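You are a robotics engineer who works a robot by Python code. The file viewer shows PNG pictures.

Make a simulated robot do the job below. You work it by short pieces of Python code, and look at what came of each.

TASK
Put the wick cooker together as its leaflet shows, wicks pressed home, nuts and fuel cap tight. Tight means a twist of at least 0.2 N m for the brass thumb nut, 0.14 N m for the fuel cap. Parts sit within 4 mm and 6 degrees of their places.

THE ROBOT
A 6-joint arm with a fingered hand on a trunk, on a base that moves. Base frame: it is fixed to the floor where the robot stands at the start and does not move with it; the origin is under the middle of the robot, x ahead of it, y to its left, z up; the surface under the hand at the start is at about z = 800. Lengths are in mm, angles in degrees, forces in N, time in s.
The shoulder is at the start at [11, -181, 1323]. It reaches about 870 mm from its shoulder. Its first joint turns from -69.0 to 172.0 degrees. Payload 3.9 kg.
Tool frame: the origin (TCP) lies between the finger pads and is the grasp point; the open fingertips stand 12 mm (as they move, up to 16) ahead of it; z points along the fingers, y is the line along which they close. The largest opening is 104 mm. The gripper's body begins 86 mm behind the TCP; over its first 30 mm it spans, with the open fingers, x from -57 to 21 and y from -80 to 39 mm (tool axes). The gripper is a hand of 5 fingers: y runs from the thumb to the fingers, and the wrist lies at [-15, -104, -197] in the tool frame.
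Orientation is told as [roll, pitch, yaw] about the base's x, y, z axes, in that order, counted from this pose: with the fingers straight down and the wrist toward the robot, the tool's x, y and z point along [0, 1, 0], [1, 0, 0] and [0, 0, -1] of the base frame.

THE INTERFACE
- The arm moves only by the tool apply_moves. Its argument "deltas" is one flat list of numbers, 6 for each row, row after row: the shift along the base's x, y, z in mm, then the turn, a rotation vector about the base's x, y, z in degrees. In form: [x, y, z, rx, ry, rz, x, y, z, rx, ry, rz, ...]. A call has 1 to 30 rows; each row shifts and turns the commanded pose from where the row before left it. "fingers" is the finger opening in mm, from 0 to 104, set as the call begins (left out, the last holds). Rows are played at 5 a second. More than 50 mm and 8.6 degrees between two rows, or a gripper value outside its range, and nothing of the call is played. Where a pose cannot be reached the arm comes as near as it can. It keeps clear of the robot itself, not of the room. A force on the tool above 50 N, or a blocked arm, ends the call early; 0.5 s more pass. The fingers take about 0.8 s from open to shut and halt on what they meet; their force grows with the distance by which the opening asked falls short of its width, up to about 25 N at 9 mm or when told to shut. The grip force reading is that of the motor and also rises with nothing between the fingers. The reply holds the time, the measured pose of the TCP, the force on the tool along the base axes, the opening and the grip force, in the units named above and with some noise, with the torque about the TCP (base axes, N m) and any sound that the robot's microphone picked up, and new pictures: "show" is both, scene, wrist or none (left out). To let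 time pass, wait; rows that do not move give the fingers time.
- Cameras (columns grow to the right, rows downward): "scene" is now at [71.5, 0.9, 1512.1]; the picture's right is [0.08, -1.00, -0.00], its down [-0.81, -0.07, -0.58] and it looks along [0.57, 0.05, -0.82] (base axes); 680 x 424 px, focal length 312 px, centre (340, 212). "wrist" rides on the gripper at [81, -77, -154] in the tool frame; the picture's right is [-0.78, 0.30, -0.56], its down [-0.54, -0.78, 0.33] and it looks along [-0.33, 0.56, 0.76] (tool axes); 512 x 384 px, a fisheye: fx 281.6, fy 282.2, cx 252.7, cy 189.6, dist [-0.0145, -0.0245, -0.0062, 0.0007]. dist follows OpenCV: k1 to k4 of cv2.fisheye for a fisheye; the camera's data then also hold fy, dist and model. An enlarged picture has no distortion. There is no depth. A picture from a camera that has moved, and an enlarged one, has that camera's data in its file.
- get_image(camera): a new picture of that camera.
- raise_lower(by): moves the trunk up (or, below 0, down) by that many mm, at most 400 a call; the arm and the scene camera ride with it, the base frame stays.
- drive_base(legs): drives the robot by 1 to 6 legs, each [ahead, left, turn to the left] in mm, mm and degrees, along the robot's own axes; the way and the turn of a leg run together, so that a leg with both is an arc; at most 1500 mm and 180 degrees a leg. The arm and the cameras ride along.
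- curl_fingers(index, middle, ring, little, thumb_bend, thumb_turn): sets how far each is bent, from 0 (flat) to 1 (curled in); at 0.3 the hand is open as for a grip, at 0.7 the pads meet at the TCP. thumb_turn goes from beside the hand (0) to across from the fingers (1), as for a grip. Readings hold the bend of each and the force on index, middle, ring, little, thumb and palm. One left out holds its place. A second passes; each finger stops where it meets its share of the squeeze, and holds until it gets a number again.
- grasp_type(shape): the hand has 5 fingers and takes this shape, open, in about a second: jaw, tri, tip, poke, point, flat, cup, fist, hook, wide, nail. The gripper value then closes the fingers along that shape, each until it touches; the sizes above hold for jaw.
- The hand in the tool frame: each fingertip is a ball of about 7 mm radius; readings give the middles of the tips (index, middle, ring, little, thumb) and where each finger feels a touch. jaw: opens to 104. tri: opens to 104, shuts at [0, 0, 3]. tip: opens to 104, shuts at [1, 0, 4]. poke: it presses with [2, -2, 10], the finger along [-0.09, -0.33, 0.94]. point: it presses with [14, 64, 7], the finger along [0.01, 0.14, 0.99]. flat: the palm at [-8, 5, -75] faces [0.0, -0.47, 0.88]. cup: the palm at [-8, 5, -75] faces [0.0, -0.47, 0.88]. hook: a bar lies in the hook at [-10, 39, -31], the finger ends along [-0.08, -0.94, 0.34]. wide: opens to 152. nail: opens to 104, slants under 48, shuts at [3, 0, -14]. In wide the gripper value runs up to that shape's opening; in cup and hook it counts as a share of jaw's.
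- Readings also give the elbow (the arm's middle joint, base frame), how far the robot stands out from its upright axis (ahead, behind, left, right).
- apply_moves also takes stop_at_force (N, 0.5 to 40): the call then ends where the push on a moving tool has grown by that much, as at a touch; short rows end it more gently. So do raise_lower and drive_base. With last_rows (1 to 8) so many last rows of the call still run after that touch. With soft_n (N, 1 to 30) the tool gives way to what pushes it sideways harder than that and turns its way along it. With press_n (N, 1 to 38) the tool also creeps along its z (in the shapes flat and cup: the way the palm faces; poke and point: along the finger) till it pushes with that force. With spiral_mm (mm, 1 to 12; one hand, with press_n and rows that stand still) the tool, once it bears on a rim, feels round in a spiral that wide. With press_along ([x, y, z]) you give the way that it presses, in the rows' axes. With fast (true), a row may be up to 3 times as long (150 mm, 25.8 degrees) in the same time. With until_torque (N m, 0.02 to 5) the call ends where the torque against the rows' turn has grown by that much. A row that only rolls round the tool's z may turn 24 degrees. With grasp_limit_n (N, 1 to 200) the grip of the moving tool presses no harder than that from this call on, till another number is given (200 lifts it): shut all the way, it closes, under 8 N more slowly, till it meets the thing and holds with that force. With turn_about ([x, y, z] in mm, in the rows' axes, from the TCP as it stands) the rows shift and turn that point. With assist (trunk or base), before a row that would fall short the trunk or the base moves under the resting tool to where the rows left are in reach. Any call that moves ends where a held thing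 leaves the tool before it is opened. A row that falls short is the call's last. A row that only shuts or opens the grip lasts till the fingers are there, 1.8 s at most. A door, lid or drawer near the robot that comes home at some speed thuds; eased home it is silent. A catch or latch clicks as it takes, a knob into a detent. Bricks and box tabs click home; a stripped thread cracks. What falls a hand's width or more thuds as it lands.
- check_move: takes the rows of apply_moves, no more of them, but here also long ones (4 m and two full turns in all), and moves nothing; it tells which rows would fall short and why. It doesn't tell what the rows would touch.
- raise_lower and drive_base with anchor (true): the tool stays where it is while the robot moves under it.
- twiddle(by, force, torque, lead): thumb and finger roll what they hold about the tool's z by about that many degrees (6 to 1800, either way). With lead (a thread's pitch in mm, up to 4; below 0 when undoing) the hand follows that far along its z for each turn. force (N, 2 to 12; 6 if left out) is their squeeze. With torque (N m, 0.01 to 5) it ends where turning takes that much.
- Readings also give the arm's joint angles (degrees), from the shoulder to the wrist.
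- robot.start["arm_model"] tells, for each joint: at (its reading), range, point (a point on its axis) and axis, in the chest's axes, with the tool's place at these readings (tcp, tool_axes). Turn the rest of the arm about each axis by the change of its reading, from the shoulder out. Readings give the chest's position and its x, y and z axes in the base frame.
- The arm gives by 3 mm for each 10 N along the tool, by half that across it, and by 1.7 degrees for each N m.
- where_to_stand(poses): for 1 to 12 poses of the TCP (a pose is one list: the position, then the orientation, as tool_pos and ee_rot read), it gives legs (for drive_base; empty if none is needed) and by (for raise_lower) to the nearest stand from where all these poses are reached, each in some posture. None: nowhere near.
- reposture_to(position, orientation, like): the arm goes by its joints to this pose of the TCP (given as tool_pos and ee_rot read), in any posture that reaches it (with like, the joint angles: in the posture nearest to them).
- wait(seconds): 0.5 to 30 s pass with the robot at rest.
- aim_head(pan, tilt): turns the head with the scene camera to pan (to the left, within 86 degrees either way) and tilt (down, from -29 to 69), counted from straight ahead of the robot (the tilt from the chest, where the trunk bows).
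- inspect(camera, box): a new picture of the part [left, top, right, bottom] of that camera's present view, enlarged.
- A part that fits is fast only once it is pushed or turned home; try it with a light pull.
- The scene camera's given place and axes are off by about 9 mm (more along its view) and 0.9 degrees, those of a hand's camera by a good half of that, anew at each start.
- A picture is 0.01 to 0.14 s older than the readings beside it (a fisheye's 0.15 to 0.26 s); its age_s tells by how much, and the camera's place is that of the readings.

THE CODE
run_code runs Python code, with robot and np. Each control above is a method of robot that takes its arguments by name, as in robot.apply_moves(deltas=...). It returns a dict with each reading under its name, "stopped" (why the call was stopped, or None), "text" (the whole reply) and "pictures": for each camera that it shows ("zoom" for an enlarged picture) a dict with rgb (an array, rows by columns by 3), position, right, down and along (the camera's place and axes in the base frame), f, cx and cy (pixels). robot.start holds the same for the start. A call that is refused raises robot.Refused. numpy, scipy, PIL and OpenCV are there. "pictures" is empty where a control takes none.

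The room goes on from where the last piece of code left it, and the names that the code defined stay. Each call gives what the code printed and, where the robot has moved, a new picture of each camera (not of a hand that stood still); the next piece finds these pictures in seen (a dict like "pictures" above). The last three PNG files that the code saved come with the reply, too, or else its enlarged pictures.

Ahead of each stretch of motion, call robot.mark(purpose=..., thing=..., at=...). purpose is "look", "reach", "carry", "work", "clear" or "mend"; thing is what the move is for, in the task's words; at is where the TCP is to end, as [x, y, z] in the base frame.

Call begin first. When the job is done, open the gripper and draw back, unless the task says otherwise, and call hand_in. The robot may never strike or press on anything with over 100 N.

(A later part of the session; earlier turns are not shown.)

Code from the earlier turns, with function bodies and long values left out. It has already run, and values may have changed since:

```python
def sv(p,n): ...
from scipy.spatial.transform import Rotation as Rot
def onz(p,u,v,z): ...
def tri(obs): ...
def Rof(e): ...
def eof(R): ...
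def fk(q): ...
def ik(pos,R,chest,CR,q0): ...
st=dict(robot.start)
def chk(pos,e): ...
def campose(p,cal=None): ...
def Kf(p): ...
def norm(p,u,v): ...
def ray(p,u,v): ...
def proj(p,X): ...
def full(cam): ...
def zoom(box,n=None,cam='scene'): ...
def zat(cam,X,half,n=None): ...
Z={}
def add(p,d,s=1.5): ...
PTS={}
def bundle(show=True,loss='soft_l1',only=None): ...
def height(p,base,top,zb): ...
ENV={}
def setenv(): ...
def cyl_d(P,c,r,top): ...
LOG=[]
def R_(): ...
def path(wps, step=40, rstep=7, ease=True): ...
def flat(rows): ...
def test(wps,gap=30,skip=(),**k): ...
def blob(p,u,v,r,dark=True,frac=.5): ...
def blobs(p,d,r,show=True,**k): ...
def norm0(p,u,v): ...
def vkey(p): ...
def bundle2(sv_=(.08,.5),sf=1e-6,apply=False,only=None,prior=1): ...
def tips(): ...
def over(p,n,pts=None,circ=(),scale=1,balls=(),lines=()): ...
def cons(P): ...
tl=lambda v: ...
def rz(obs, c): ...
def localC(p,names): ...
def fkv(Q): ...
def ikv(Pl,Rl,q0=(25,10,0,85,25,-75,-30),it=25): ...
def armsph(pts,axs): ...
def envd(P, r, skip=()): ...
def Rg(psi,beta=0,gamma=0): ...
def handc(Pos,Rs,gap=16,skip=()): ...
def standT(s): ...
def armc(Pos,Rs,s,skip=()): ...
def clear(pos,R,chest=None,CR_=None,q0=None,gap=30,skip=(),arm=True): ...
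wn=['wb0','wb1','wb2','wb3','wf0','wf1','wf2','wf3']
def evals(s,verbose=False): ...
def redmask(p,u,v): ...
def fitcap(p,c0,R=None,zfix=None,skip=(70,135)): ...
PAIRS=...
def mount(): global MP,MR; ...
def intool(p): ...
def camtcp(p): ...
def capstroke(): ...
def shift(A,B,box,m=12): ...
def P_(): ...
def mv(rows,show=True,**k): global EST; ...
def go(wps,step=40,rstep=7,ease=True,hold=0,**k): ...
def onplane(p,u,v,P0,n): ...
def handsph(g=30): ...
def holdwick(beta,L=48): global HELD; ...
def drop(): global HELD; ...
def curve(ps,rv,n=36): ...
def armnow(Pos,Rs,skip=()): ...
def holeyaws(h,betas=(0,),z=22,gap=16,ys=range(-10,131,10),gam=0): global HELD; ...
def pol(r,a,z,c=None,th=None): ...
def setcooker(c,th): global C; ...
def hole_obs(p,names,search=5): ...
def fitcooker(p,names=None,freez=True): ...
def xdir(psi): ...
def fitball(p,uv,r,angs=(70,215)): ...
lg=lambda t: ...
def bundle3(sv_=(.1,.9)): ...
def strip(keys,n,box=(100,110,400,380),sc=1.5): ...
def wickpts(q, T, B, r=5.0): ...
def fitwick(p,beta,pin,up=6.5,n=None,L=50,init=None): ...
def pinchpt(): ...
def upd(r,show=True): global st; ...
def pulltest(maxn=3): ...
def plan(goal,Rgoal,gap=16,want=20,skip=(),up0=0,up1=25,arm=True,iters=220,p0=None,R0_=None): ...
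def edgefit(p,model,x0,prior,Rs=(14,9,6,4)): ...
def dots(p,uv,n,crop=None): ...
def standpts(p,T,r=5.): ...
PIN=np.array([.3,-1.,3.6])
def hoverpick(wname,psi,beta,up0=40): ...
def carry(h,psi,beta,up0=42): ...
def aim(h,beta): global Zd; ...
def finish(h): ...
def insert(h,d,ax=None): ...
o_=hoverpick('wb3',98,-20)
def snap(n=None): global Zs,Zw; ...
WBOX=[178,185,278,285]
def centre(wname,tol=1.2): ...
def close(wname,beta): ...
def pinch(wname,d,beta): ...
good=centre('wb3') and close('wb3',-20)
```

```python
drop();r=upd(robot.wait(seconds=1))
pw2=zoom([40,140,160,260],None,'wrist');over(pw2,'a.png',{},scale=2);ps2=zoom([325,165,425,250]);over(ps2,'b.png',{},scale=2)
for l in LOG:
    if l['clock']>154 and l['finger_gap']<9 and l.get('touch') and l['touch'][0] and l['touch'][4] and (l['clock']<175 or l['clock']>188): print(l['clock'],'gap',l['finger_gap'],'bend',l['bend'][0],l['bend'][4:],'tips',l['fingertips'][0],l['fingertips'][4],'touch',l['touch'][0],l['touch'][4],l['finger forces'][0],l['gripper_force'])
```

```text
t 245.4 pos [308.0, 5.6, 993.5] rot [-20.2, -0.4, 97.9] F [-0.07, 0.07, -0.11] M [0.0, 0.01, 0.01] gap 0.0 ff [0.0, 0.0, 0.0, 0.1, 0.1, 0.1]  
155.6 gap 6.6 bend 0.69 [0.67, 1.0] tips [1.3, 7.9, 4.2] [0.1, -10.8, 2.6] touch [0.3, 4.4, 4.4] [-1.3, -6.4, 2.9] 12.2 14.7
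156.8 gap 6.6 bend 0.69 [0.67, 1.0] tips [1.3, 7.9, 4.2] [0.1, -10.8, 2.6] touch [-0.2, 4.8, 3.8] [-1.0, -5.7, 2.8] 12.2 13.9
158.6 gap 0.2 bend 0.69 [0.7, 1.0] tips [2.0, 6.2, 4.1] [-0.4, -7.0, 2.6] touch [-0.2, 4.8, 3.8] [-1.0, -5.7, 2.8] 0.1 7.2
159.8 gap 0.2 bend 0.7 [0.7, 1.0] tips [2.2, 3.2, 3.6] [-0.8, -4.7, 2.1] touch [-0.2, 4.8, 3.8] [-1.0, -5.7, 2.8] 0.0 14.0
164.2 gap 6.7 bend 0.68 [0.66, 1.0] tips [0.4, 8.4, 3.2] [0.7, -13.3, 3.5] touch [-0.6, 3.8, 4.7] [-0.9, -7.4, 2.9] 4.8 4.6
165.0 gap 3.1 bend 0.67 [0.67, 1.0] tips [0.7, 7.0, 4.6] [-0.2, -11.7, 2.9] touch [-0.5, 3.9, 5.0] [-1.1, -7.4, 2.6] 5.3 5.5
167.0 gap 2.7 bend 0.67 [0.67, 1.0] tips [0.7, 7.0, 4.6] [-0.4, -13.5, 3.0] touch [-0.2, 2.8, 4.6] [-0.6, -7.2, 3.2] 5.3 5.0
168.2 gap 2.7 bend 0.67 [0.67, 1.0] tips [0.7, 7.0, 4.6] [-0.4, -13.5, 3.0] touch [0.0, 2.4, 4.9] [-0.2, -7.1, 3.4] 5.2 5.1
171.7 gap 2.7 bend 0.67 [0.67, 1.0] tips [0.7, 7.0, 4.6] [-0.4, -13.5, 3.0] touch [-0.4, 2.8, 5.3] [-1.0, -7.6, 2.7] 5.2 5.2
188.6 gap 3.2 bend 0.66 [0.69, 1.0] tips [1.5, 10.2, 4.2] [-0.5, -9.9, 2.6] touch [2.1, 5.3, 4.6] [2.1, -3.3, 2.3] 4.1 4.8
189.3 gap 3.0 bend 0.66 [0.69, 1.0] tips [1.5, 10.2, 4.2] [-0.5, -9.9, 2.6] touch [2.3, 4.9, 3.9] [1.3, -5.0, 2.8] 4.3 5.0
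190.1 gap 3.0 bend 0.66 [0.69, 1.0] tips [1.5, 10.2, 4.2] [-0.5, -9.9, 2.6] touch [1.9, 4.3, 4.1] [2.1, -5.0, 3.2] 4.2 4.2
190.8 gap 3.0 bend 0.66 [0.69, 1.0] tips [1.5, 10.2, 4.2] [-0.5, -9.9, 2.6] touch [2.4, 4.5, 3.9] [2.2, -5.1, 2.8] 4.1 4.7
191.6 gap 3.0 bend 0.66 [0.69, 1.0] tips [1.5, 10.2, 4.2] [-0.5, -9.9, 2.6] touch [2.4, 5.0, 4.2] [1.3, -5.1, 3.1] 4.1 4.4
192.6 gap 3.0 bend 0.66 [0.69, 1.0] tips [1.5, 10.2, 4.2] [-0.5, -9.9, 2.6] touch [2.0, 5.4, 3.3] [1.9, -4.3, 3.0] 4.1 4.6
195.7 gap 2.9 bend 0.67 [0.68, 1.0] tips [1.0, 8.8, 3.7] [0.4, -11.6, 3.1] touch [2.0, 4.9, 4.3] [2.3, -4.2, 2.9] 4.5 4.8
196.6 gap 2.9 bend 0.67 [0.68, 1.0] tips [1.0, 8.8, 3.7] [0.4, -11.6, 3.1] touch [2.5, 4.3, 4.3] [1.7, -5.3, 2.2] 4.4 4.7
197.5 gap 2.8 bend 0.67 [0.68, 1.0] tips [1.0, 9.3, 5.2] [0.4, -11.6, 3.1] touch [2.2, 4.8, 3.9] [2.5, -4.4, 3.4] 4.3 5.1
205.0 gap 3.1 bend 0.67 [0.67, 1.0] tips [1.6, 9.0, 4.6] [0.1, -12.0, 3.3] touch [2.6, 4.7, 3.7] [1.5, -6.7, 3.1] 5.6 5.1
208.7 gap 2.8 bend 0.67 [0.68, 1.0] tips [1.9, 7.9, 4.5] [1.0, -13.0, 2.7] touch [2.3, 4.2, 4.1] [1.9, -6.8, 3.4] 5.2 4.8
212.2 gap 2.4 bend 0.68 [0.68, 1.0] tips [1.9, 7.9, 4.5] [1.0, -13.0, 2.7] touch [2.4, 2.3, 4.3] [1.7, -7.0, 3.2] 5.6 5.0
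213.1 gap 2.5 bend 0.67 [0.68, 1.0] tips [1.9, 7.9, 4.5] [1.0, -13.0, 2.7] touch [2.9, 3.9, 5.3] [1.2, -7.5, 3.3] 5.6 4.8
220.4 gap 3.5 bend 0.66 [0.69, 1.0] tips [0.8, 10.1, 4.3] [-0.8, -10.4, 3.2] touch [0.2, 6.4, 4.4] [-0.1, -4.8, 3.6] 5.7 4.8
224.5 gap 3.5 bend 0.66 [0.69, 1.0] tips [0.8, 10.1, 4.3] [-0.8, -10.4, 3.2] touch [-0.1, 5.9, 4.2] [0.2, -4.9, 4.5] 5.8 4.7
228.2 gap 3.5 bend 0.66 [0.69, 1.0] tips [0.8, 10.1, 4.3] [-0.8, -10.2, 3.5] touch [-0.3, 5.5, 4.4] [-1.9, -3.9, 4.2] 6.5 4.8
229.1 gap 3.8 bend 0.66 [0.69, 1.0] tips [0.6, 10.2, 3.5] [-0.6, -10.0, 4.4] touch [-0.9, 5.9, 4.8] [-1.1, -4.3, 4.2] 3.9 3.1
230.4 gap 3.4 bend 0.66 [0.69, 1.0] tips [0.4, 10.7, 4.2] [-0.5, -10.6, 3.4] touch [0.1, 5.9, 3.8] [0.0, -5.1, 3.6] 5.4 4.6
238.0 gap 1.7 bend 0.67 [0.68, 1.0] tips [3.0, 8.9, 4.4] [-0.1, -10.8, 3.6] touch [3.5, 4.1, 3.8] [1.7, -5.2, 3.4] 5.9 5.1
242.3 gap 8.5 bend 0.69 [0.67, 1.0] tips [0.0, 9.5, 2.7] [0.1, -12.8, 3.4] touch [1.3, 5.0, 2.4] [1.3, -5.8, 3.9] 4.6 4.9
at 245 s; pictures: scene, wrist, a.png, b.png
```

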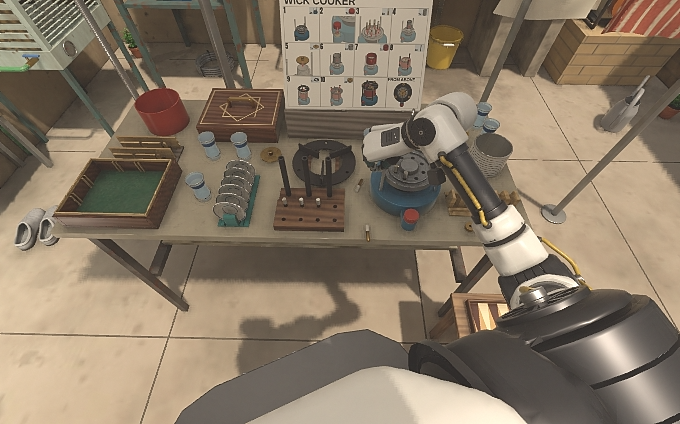

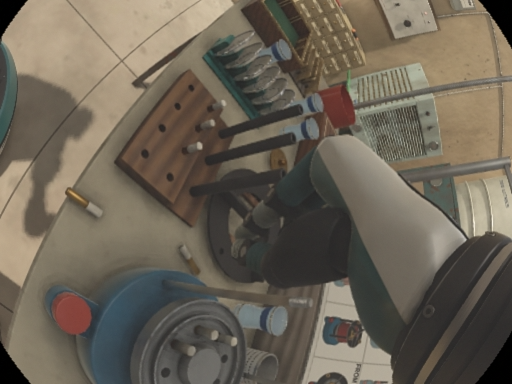

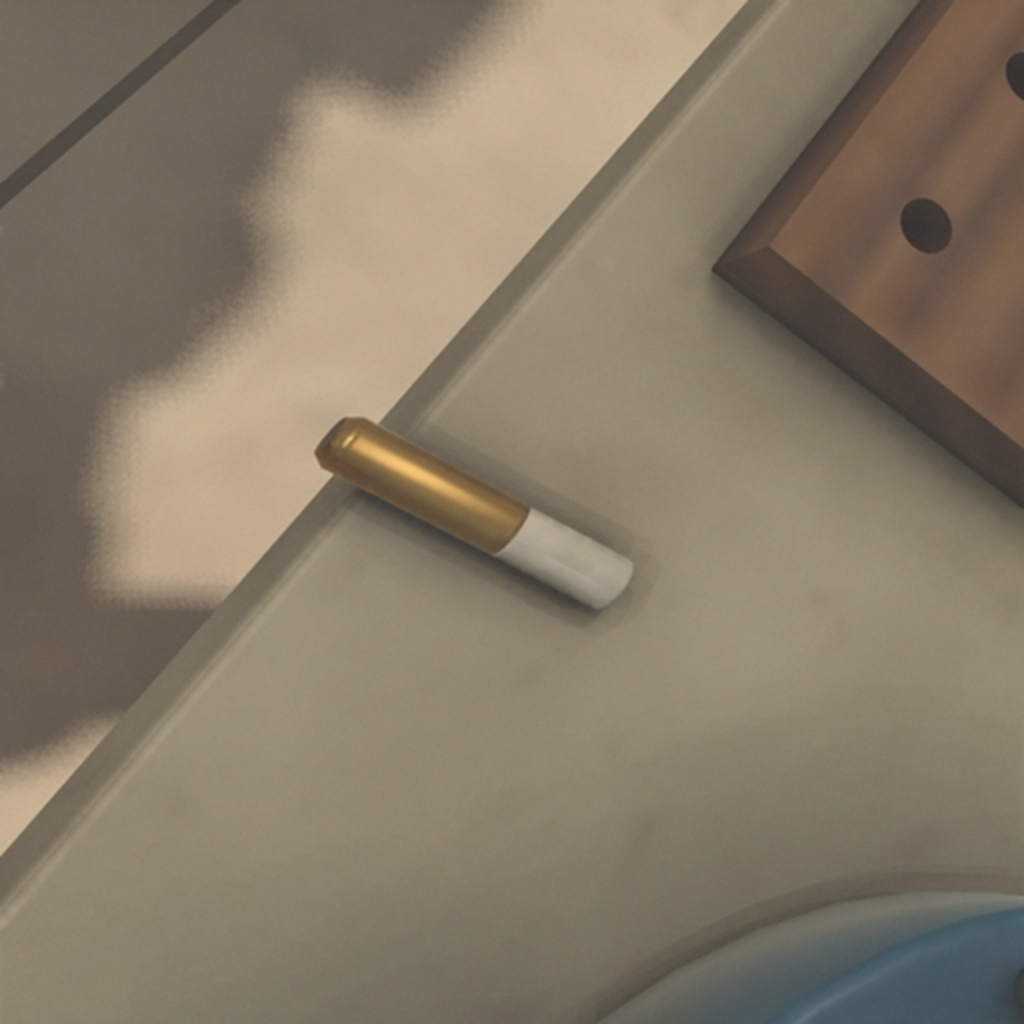

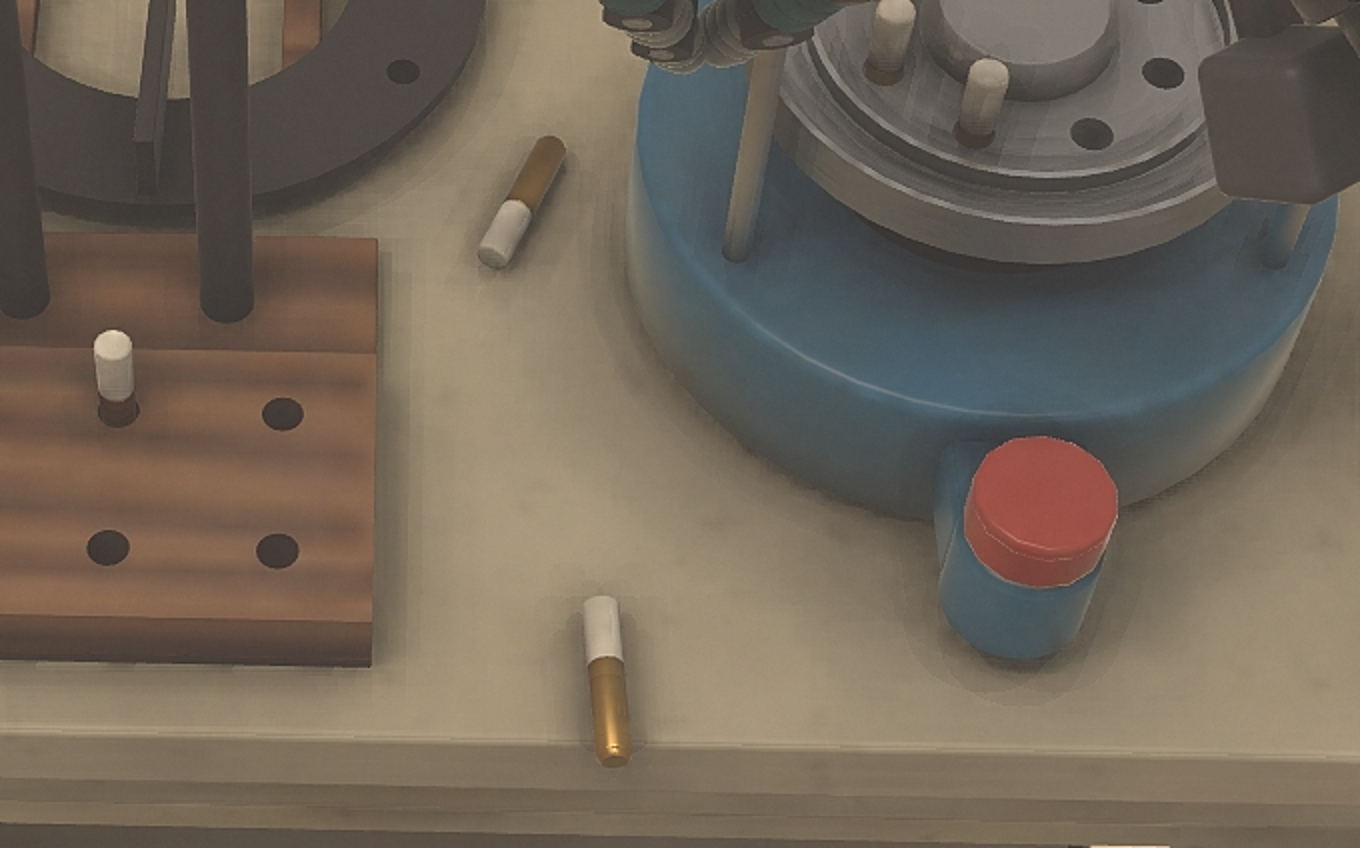

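```python
a=onz(pw2,616/2,586/2,805.3);b=onz(pw2,335/2,440/2,805.3);print('F2 wrist',a,b,np.linalg.norm(a-b))
a2=onz(ps2,601/2,606/2,805.3);b2=onz(ps2,614/2,755/2,805.3);print('F2 scene',a2,b2,np.linalg.norm(a2-b2))
F2=((a+a2)/2,(b+b2)/2)
F1=(onz(ps2,492/2,256/2,805.3),onz(ps2,552/2,146/2,805.3));print('F1',F1)
for F in(F1,F2): print(np.degrees(np.arctan2(*(F[1]-F[0])[1::-1])))
ENV.pop('rack');ENV.pop('fall');ENV.pop('wf3',None)
for i,n in enumerate(wn): ENV['blk%d'%i]=(PTS[n][:2],27,822)
def feas(P,Rs,gap=12,skip=()):
    d=handc(P,Rs,gap,skip);H=handsph(gap);W=np.einsum('nij,mj->nmi',Rs,H[:,:3])+P[:,None]
    edge=(W[...,0]*.985+W[...,1]*.174)-225   # distance behind the table's front edge
    dz=W[...,2]-800.3;dt=np.where(edge>0,dz,np.hypot(np.maximum(dz,0),edge))-H[:,3]
    far=np.linalg.norm(H[:,:3],axis=1)>22
    da,e,Q,body=armnow(P,Rs,skip);return d,dt[:,far].min(1),da,e,Q,body
print('place F2 in rack');
for hole in('wf3','wf2'):
  for b in(-90,-75):
    ys=np.arange(70,161,15);Rs=np.array([Rg(y,b) for y in ys]);P=np.array([np.r_[PTS[hole][:2],850]-R@[3,0,-10] for R in Rs])
    d,dt,da,e,Q,body=feas(P,Rs);print(hole,b,' | '.join('%d: %d,%d e%d b%d q5 %d'%(y,a1,a2,a3,a4,q[5]) for y,a1,a2,a3,a4,q in zip(ys,d,dt,e,body,Q)))
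print('pick F1')
u=(F1[1]-F1[0])/np.linalg.norm(F1[1]-F1[0]);psi1=np.degrees(np.arctan2(u[1],u[0]))+90
for g in(-20,-10,0):
    bs=np.arange(-60,1,10);Rs=np.array([Rg(psi1,b,g) for b in bs]);P=np.array([F1[0]+u*9+[0,0,3]-R@PIN for R in Rs]);d,dt,da,e,Q,body=feas(P,Rs,20)
    print(g,' | '.join('%d: %d,%d arm%d e%d b%d'%(y,a1,a2,a5,a3,a4) for y,a1,a2,a3,a4,a5 in zip(bs,d,dt,e,body,da)))
print('place F1 in rack')
for b in(45,60,75,90):
    ys=np.arange(-100,41,20);Rs=np.array([Rg(y,b) for y in ys]);P=np.array([np.r_[PTS['wf3'][:2],850]-R@PIN for R in Rs])
    d,dt,da,e,Q,body=feas(P,Rs);print(b,' | '.join('%d: %d,%d e%d b%d q5 %d'%(y,a1,a2,a3,a4,q[5]) for y,a1,a2,a3,a4,q in zip(ys,d,dt,e,body,Q)))
```

```text
F2 wrist [268.1  10.6 805.3] [220.1  -0.2 805.3] 49.11061770738538
F2 scene [267.5   9.7 805.3] [221.5  -0.1 805.3] 47.09933804321818
F1 (array([384.2,  58.4, 805.3]), array([430.5,  47.1, 805.3]))
-13.700845875552965
-167.62755637920725
place F2 in rack
wf3 -90 70: 12,31 e54 b31 q5 -13 | 85: 14,32 e0 b-10 q5 17 | 100: 16,34 e102 b113 q5 -13 | 115: 18,34 e92 b145 q5 -30 | 130: 19,13 e83 b157 q5 -49 | 145: -17,-25 e82 b158 q5 -70 | 160: -48,-56 e98 b175 q5 -91
wf3 -75 70: 18,42 e0 b20 q5 -17 | 85: 18,42 e1 b-7 q5 -2 | 100: 18,42 e0 b65 q5 -18 | 115: 18,42 e0 b128 q5 -29 | 130: 18,27 e0 b157 q5 -45 | 145: 6,-10 e0 b161 q5 -64 | 160: -36,-16 e22 b164 q5 -84
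wf2 -90 70: 12,31 e43 b-50 q5 14 | 85: 14,32 e0 b-46 q5 17 | 100: 16,34 e88 b64 q5 -13 | 115: 15,34 e77 b101 q5 -29 | 130: 14,13 e72 b122 q5 -47 | 145: -4,-25 e75 b132 q5 -67 | 160: -39,-56 e93 b159 q5 -88
wf2 -75 70: 15,42 e0 b-17 q5 -19 | 85: 18,42 e5 b-43 q5 -2 | 100: 18,42 e0 b15 q5 -19 | 115: 17,42 e0 b76 q5 -31 | 130: 14,27 e0 b114 q5 -45 | 145: 13,-10 e0 b128 q5 -63 | 160: 2,-16 e15 b139 q5 -82
pick F1
-20 -60: 6,-7 arm65 e0 b72 | -50: 3,-4 arm57 e0 b82 | -40: -1,-3 arm52 e0 b103 | -30: -16,-2 arm51 e0 b126 | -20: -18,-2 arm34 e0 b146 | -10: -21,-1 arm12 e0 b177 | 0: -32,-1 arm14 e0 b211
-10 -60: 6,-6 arm65 e2 b50 | -50: 4,0 arm76 e0 b66 | -40: 0,0 arm73 e0 b87 | -30: -3,1 arm45 e0 b108 | -20: -23,1 arm16 e0 b131 | -10: -29,2 arm-9 e0 b168 | 0: -20,2 arm-22 e0 b199
0 -60: 4,-1 arm62 e0 b44 | -50: 6,3 arm92 e0 b55 | -40: 4,4 arm69 e0 b73 | -30: 0,5 arm38 e0 b92 | -20: -23,5 arm5 e0 b131 | -10: -44,6 arm-30 e0 b159 | 0: -16,6 arm-30 e0 b186
place F1 in rack
45 -100: 19,47 e67 b-76 q5 -91 | -80: 19,47 e0 b-90 q5 -73 | -60: 19,47 e0 b-68 q5 -54 | -40: 19,47 e0 b-29 q5 -40 | -20: 19,47 e0 b18 q5 -36 | 0: 19,47 e0 b81 q5 -40 | 20: 19,47 e0 b129 q5 -48 | 40: 19,47 e0 b149 q5 -62
60 -100: 19,38 e2 b-77 q5 -88 | -80: 19,38 e13 b-86 q5 -66 | -60: 19,34 e0 b-41 q5 -44 | -40: 19,31 e0 b12 q5 -24 | -20: 19,31 e0 b43 q5 -16 | 0: 19,31 e0 b114 q5 -26 | 20: 19,31 e0 b157 q5 -41 | 40: 1,31 e0 b164 q5 -65
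75 -100: 18,22 e0 b-45 q5 -91 | -80: 18,21 e0 b-81 q5 63 | -60: 18,16 e0 b-26 q5 41 | -40: 18,14 e5 b62 q5 22 | -20: 18,14 e3 b54 q5 1 | 0: 18,14 e0 b150 q5 -19 | 20: -12,14 e0 b164 q5 -45 | 40: -28,14 e0 b188 q5 -74
90 -100: 12,5 e94 b-2 q5 -98 | -80: 14,3 e0 b-80 q5 70 | -60: 14,-1 e0 b-47 q5 45 | -40: 14,-6 e0 b3 q5 26 | -20: 14,-8 e88 b133 q5 -26 | 0: 14,-8 e0 b152 q5 -34 | 20: -16,-11 e0 b157 q5 -59 | 40: -42,-17 e29 b205 q5 -80
at 245 s; pictures: none, as the robot has not moved
```

```python
u2=(F2[1]-F2[0])/np.linalg.norm(F2[1]-F2[0]);G2=F2[0]+u2*10;psi2=np.degrees(np.arctan2(u2[1],u2[0]))%360-90;print(G2,psi2)
for b in(-80,-85,-90):
    for y in(105,115,125):
        R=Rg(y,b);p=np.r_[PTS['wf3'][:2],852]-R@[3,0,-8];d=p-P_();rv=Rot.from_matrix(R@R_().T).as_rotvec(degrees=True)
        Q,e,_,_=ikv(((p-np.array(st['chest position']))@np.array(st['chest axes']).T)[None],(np.array(st['chest axes'])@R)[None],st['joint angles'],it=60)
        print(b,y,Q[0].round(),e.round(),robot.check_move(deltas=flat(np.r_[d,rv]))['text'].split('\n')[0][:110])
robot.mark(purpose='mend',thing='fallen wick',at=[float(G2[0]),float(G2[1]),805])
r=upd(robot.grasp_type(shape='nail'));print(r['fingertips'])
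w=[([268,8,920],Rg(psi2,-8)),([G2[0]+3,G2[1],845],Rg(psi2,0))]
ok,c=test(w,gap=45)
if ok and c>5:
    r=go(w,fingers=22,hold=2);print(r['fingertips'],r['bend']);WBOX=[185,185,305,305];snap('n0');over(Zw,'a.png',{'G':G2},scale=2,balls=[(t,7) for t in tips()[::4]])
    over(zat('scene',G2+[0,0,25],22),'b.png',{'G':G2},scale=2,balls=[(t,7) for t in tips()[::4]])
```

```text
[258.    8.  805.3] 102.37244362079275
-80 105 [ -10.   10.    0.   99.   78.  -19. -154.] [0.] every row is in reach
-80 115 [  -8.   17.    0.   96.   95.  -28. -165.] [0.] every row is in reach
-80 125 [  -5.   22.    0.   90.  105.  -39. -171.] [0.] every row is in reach
-85 105 [ -10.   13.    0.   96.  102.  -17. -172.] [20.] every row is in reach
-85 115 [  -8.   19.    0.   92.  111.  -28. -172.] [35.] would fall short: row 1 (row 1: joint 6 at its end (1 is at the shoulder); short by 6.0 mm and 2.0 degrees; an
-85 125 [  -4.   23.    0.   87.  115.  -40. -172.] [42.] would fall short: row 1 (row 1: joint 6 at its end (1 is at the shoulder); short by 10.0 mm and 4.0 degrees; a
-90 105 [  -9.   15.    0.   92.  124.  -19. -172.] [101.] would fall short: row 1 (row 1: joint 6 at its end (1 is at the shoulder); short by 13.0 mm and 5.0 degrees; a
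-90 115 [  -7.   19.    0.   88.  124.  -30. -172.] [91.] would fall short: row 1 (row 1: joint 6 at its end (1 is at the shoulder); short by 16.0 mm and 7.0 degrees; a
-90 125 [  -4.   23.    0.   82.  124.  -43. -172.] [84.] would fall short: row 1 (row 1: joint 6 at its end (1 is at the shoulder); short by 20.0 mm and 9.0 degrees; a
t 246.3 pos [308.0, 5.6, 993.5] rot [-20.2, -0.3, 98.0] F [-0.4, 0.2, 0.3] M [0.01, 0.01, 0.05] gap 94.8 ff [0.0, 0.0, 0.1, 0.0, 0.0, 0.0]  
[[0.1, 53.6, 4.1], [-7.5, -3.6, -47.2], [-25.3, -7.9, -57.9], [-36.4, -9.1, -63.3], [-0.6, -57.4, 1.9]]
6 rows; every row is in reach ; clear [(29, 'rodL', 'hand60'), (31, 'blk7', 'hand1'), (36, 'rodL', 'hand30'), (40, 'cap', 'hand36')] q [ 14.  26.   0.  88.  60. -88. -67.]
t 248.8 pos [261.6, 8.4, 844.4] rot [-0.2, 0.2, 102.4] F [0.19, -0.03, -0.44] M [0.02, 0.02, 0.03] gap 23.1 ff [0.1, 0.1, 0.0, 0.1, 0.0, 0.0]  
[[2.0, 17.8, -13.4], [-7.5, -3.6, -47.2], [-24.8, -7.0, -55.3], [-36.6, -8.0, -61.8], [1.6, -18.8, -15.2]] [0.72, 0.93, 0.95, 0.96, 0.5, 1.0]
at 249 s; pictures: scene, wrist, a.png, b.png
```

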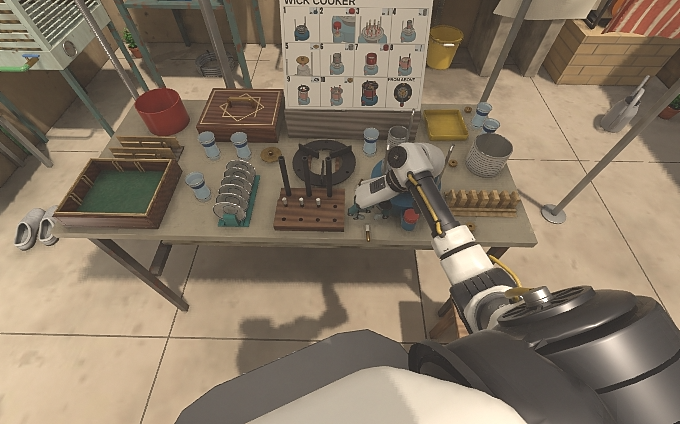

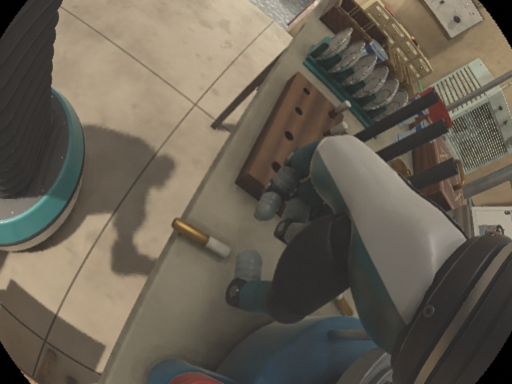

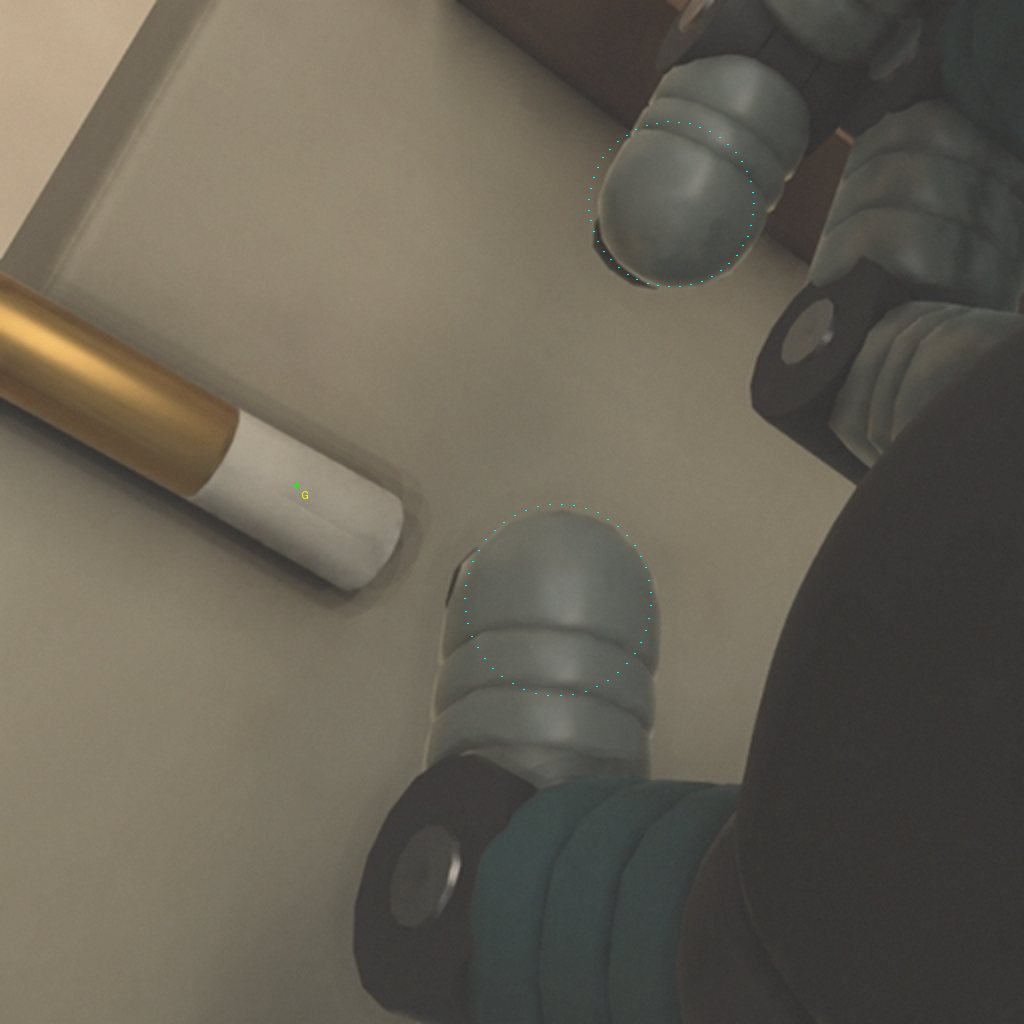

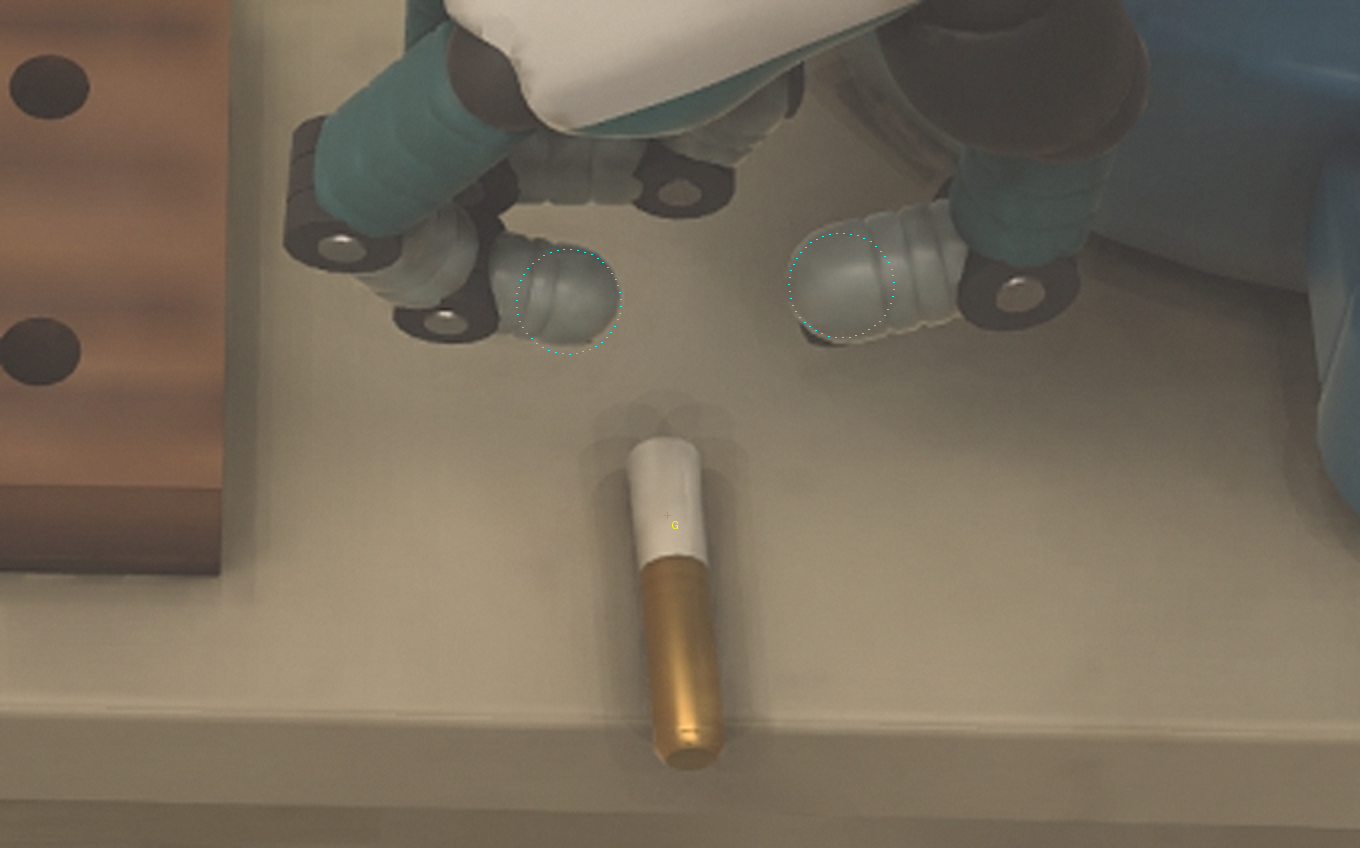

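```python
NP=np.array([2.2,-.5,-14.3]);bp=7;Rp=Rg(psi2,bp);gt=np.r_[G2[:2],808.5]-Rp@NP;print(gt,clear(gt,Rp,gap=45))
r=go([(gt+[0,0,22],Rp),(gt+[0,0,5],Rp)],step=20,hold=2);snap('n1');tc,Rt=camtcp(Zw);print(tc,'tip mid',tc+Rt@NP)
over(Zw,'a.png',{'G':G2,'m':np.r_[(tc+Rt@NP)[:2],805.3]},scale=2);over(zat('scene',G2+[0,0,5],20),'b.png',{'G':G2},scale=2)
```

```text
[258.4   8.6 794. ] ([(12, 'burner', 'wrist'), (13, 'blk7', 'hand6'), (19, 'rodL', 'hand60')], array([ 20.5,  21.8,   0. ,  70. ,  57.9, -88.5, -74. ]), np.float64(1.766520271788114e-13))
t 250.1 pos [259.4, 8.4, 797.6] rot [7.2, -0.1, 102.5] F [-0.36, -0.58, -0.44] M [-0.01, -0.02, -0.01] gap 23.6 ff [0.1, 0.0, 0.0, 0.0, 0.0, 0.0]  
[258.8  10.  797.8] tip mid [258.5   9.4 812.3]
at 250 s; pictures: scene, wrist, a.png, b.png
```

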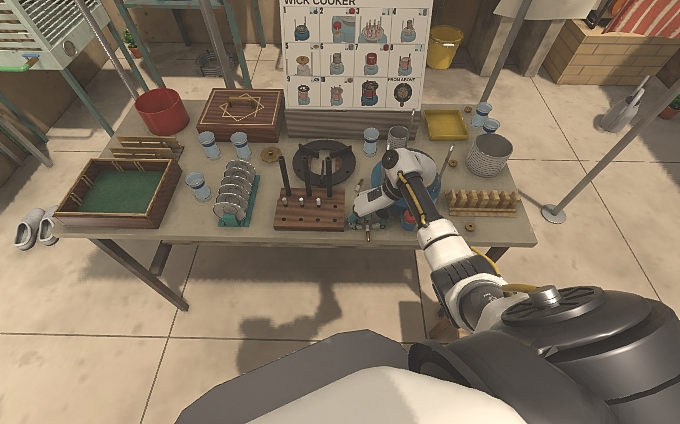

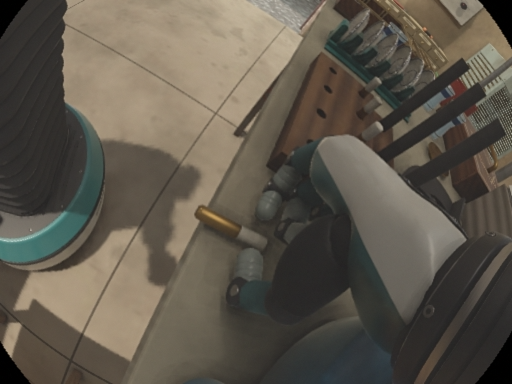

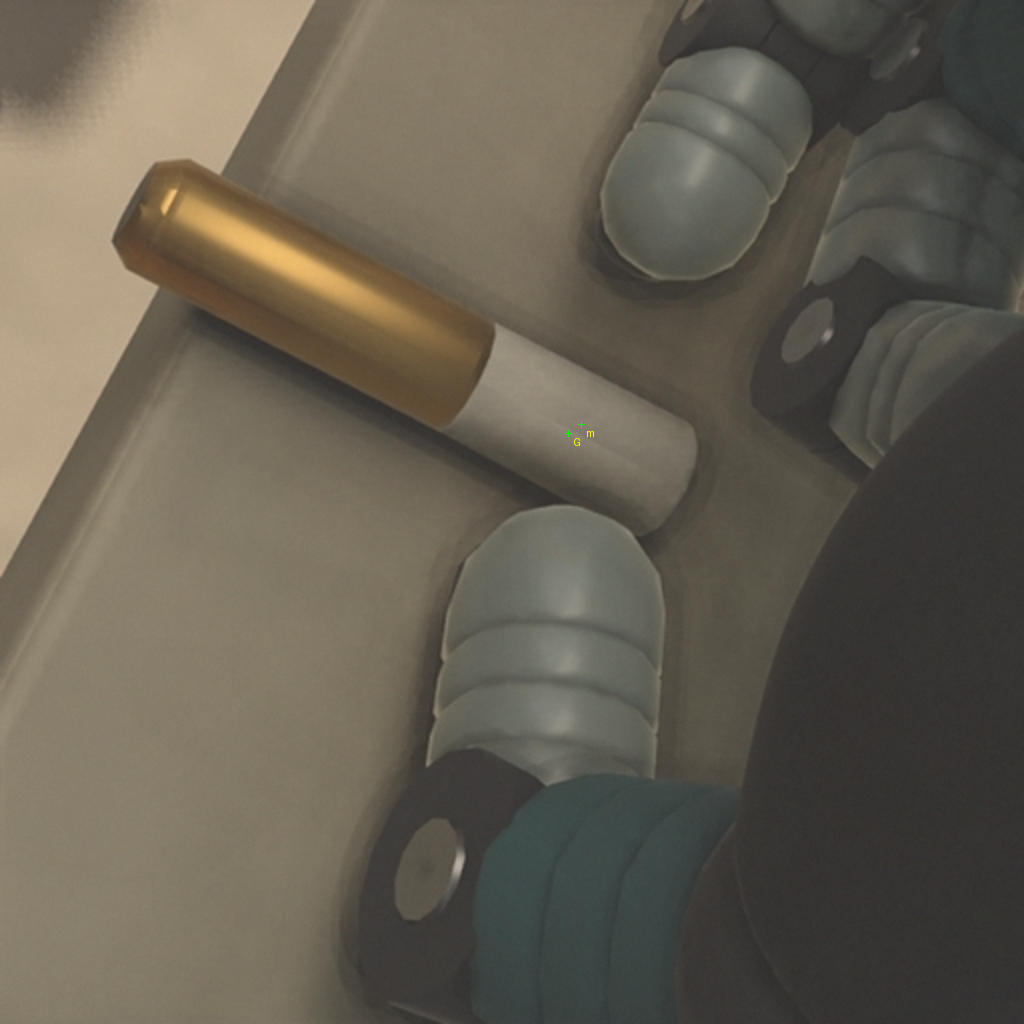

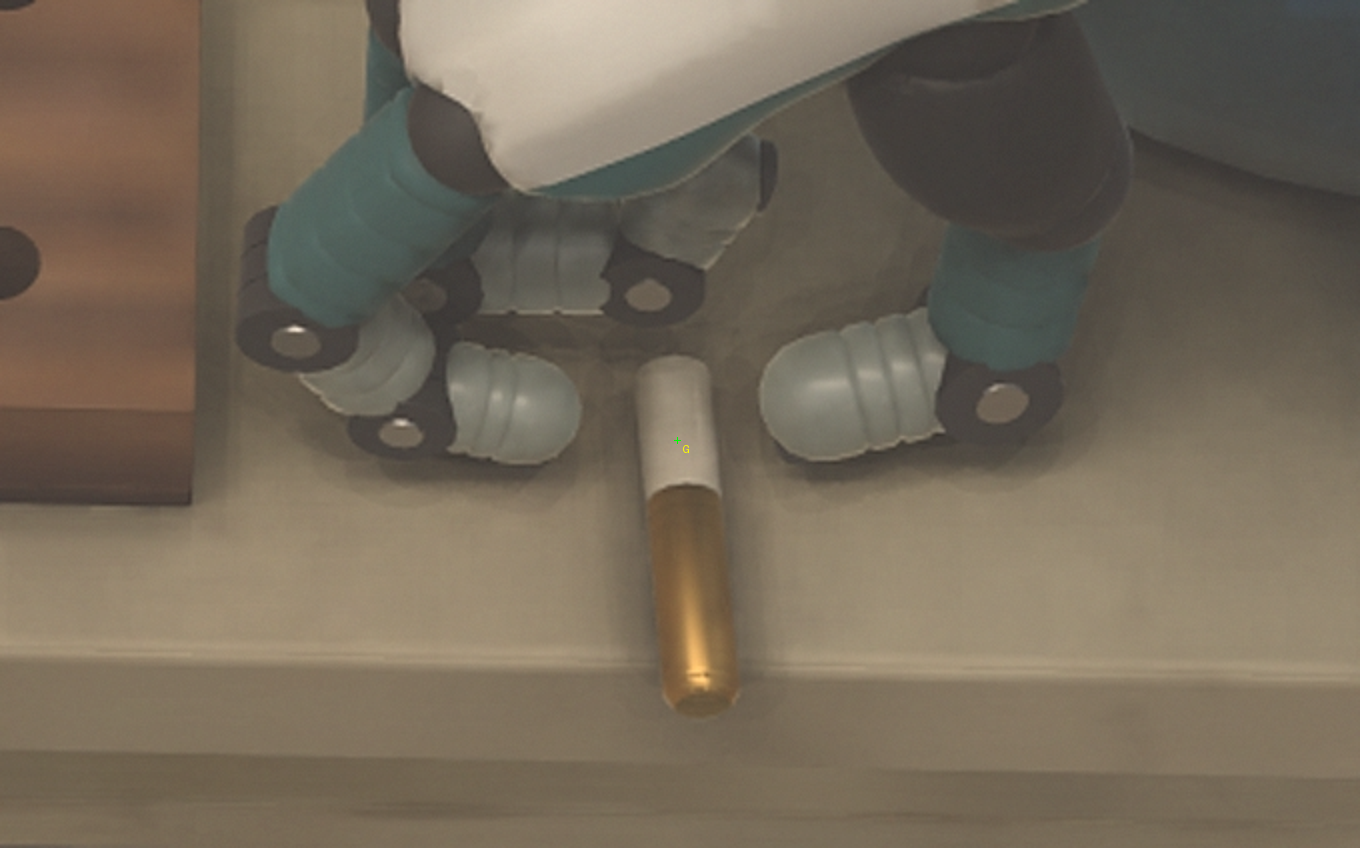

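```python
r=mv(np.zeros((4,6)),press_n=3,press_along=[0,0,-1]);print(r['fingertips'][::4],r.get('touch'))
r=mv(np.zeros((4,6)),fingers=0,grasp_limit_n=5,press_n=3,press_along=[0,0,-1]);print(r['fingertips'][::4],r.get('touch'))
snap('n2')
r=mv([[0,0,4,0,0,0],[0,0,6,0,0,0],[2,0,6,0,0,0],[0]*6,[0]*6]);print(r['fingertips'][::4],r.get('touch'));snap('n3')
strip(['n2','n3'],'a.png',box=(20,20,480,440),sc=1.4);over(zat('scene',G2+[0,0,15],20),'b.png',{},scale=2)
```

```text
t 251.2 pos [259.5, 8.7, 794.3] rot [7.2, -0.1, 102.5] F [0.23, 0.25, -0.12] M [0.02, 0.03, -0.04] gap 23.6 ff [0.0, 0.1, 0.0, 0.1, 0.0, 0.1]  
[[3.0, 19.1, -14.2], [1.6, -18.8, -15.2]] None
t 253.9 pos [259.6, 7.6, 792.6] rot [7.1, -0.1, 102.5] F [-0.1, 0.63, 2.83] M [-0.03, 0.01, 0.02] gap 5.6 ff [5.1, 0.1, 0.0, 0.0, 4.5, 0.0]  
[[4.1, 7.9, -14.7], [2.4, -12.2, -16.1]] [[3.7, 3.8, -13.1], None, None, None, [3.0, -7.3, -13.5]]
t 255.0 pos [261.7, 8.9, 807.5] rot [7.2, -0.1, 102.5] F [-0.5, 0.12, 0.41] M [0.04, -0.01, -0.03] gap 4.9 ff [3.5, 0.0, 0.0, 0.1, 3.7, 0.0]  
[[4.1, 7.9, -14.7], [2.4, -12.2, -16.1]] [[4.7, 3.1, -11.9], None, None, None, [2.2, -7.0, -14.0]]
at 255 s; pictures: scene, wrist, a.png, b.png
```

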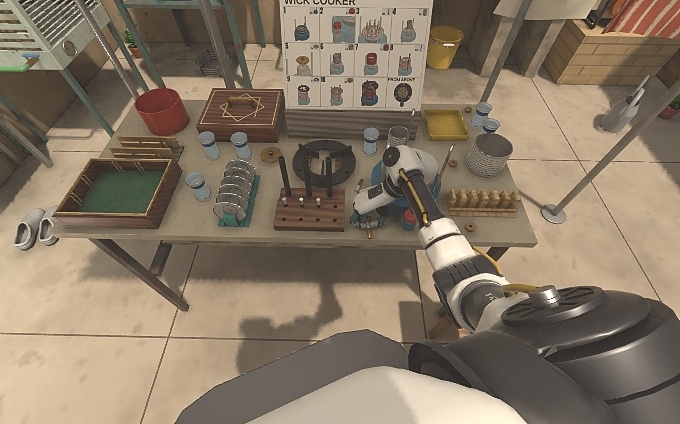

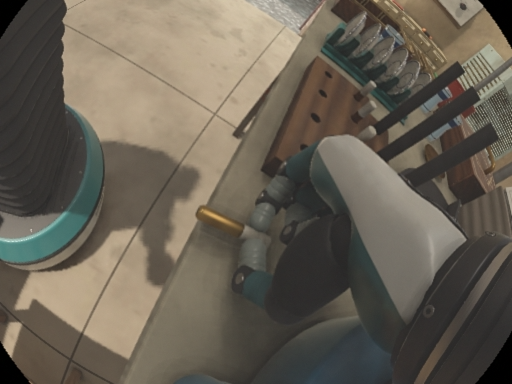

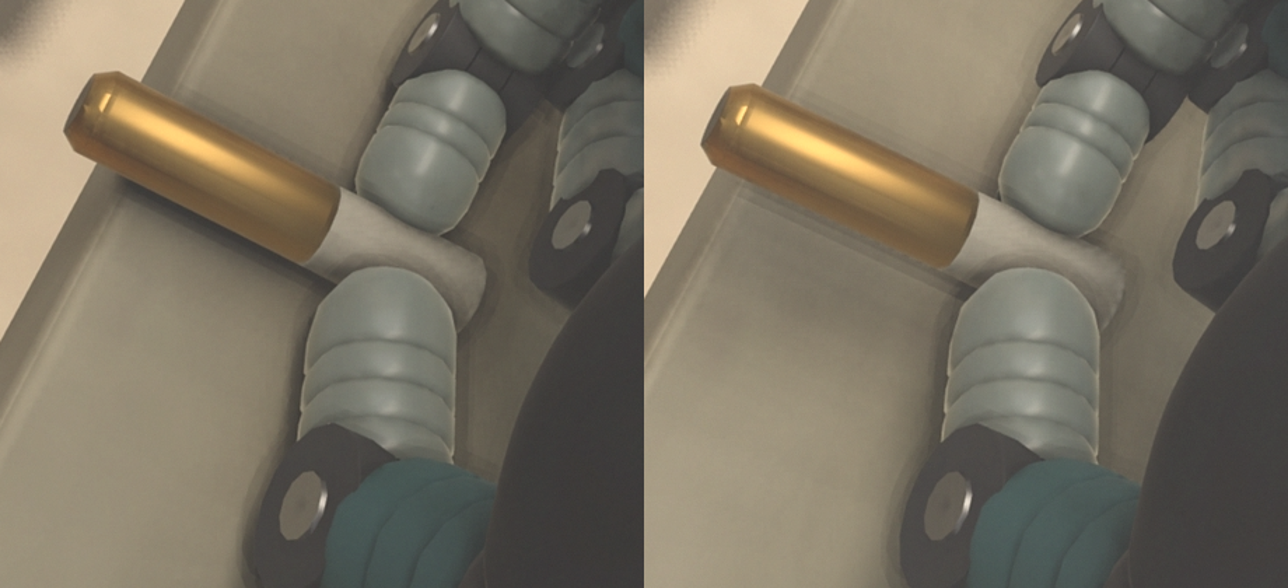

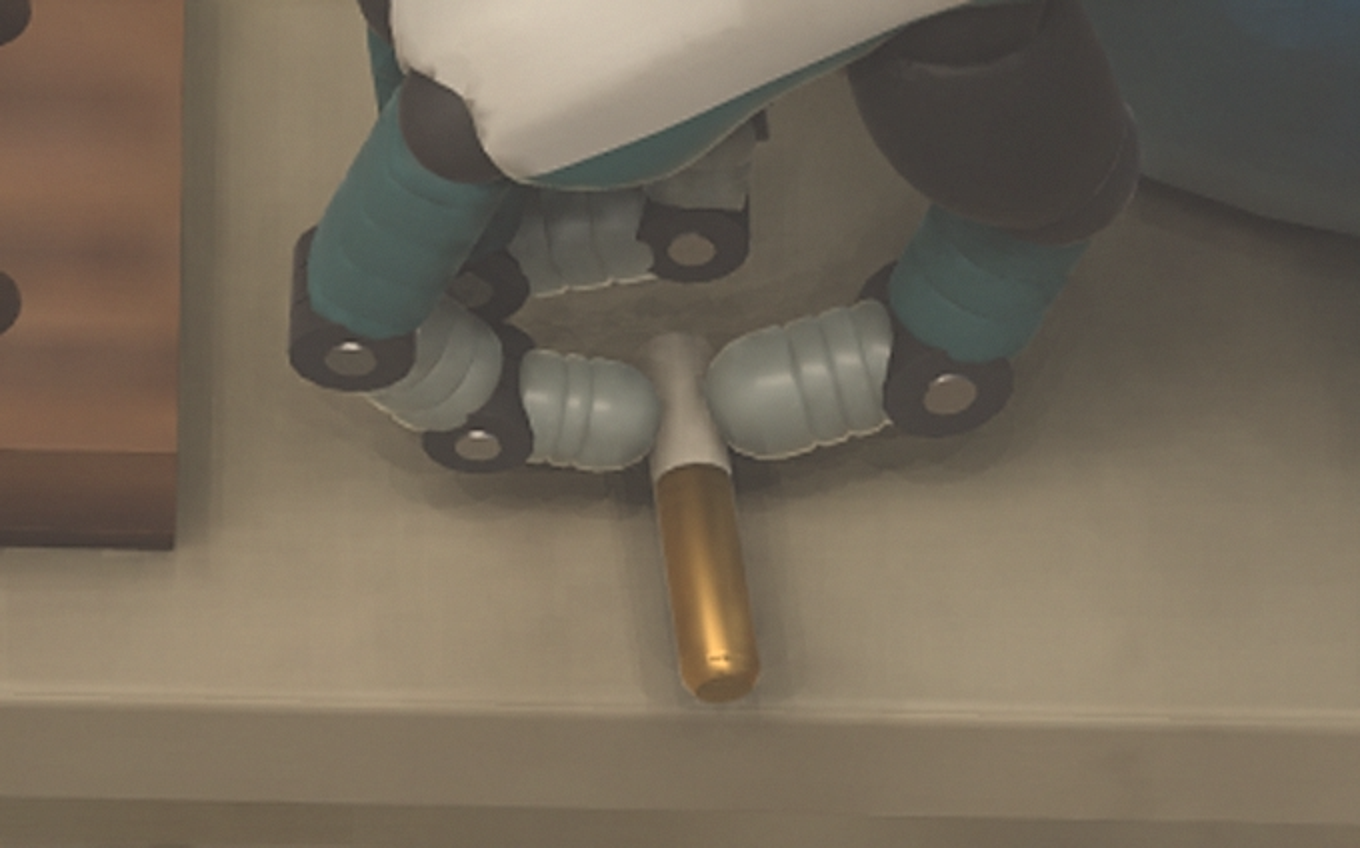

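```python
ps=full('scene');sv(ps,'a.png');pw=full('wrist');over(pw,'b.png',{},scale=2);Zw=zoom(WBOX,'c.png','wrist')
print({k:v for k,v in st.items() if k not in('pictures','text')})
```

```text
{'stopped': None, 'clock': 255.0, 'tool_pos': [261.7, 8.9, 807.5], 'ee_rot': [7.2, -0.1, 102.5], 'wrist_force': [0.4, 0.2, 0.9], 'moment': [0.04, -0.01, -0.03], 'finger_gap': 4.9, 'gripper_force': 4.7, 'shape': 'nail', 'bend': [0.75, 1.0, 1.0, 1.0, 0.5, 1.0], 'finger forces': [3.5, 0.0, 0.0, 0.1, 3.7, 0.0], 'fingertips': [[4.1, 7.9, -14.7], [-8.3, -3.5, -57.3], [-25.2, -4.3, -63.9], [-37.3, -6.4, -68.4], [2.4, -12.2, -16.1]], 'joint angles': [19.8, 22.3, 0.0, 74.0, 58.4, -90.2, -71.2], 'elbow': [19.4, -173.5, 1045.2], 'trunk travel left (down, up)': [-425.0, 32.0], 'robot x, y, heading': [-270.0, 5.6, 33.0], 'stands out': [518.0, 319.0, 284.0, 453.0], 'chest position': [-289.8, -9.9, 1322.6], 'chest axes': [[0.8354, 0.5496, -0.0043], [-0.5496, 0.8354, 0.003], [0.0053, -0.0001, 1.0]], 'head pan, tilt': [-22.1, 53.9], 'arm_model': {'at': [-1.52, 69.21, 0.0, 122.46, 51.96, -67.76, 32.75], 'range': [[-66.0, 170.0], [-23.0, 147.0], [0.0, 0.0], [2.0, 144.0], [-164.0, 164.0], [-115.0, 115.0], [-172.0, 172.0]], 'point': [[39.8, -106.5, 1.5], [39.8, -176.2, 1.7], [38.9, -269.2, -33.1], [66.5, -486.1, -115.3], [164.6, -460.9, -108.4], [366.1, -409.2, -53.6], [399.4, -409.4, -97.5]], 'axis': [[0.0, -1.0, 0.0038], [-0.9997, 0.0001, 0.0263], [0.0, 0.0, 0.0], [0.0246, -0.3514, 0.9359], [0.8485, 0.5024, 0.1663], [0.4315, -0.8387, 0.3322], [0.6047, -0.0044, -0.7965]], 'slides': [False, False, False, False, False, False, False], 'tcp': [471.3, -395.3, -250.6], 'tool_axes': [[-0.0007, 1.0, -0.006], [1.0, 0.0007, 0.0036], [0.0036, -0.006, -1.0]]}, "joints allow a turn about the tool's z of": [220.0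, -50.0], 'stopped in row 4': "the force on the tool changed by as much as was asked; the commanded pose now lies on the row's line, as far along as the tool got", 'stopped in row 8': "the force on the tool changed by as much as was asked; the commanded pose now lies on the row's line, as far along as the tool got", 'fingers rolled': 407.0, 'strokes': 7, 'stopped in row 15': "the force on the tool changed by as much as was asked; the commanded pose now lies on the row's line, as far along as the tool got", 'stopped in row 7': 'the held thing left the tool; the commanded pose is now the measured one', 'stopped in row 13': "the force on the tool changed by as much as was asked; the commanded pose now lies on the row's line, as far along as the tool got", 'stopped in row 16': "the force on the tool changed by as much as was asked; the commanded pose now lies on the row's line, as far along as the tool got", 'stopped in row 9': 'the held thing left the tool; the commanded pose is now the measured one', 'mean force': [-0.5, 0.12, 0.41], 'touch': [[4.7, 3.1, -11.9], None, None, None, [2.2, -7.0, -14.0]]}
at 255 s; pictures: a.png, b.png, c.png
```

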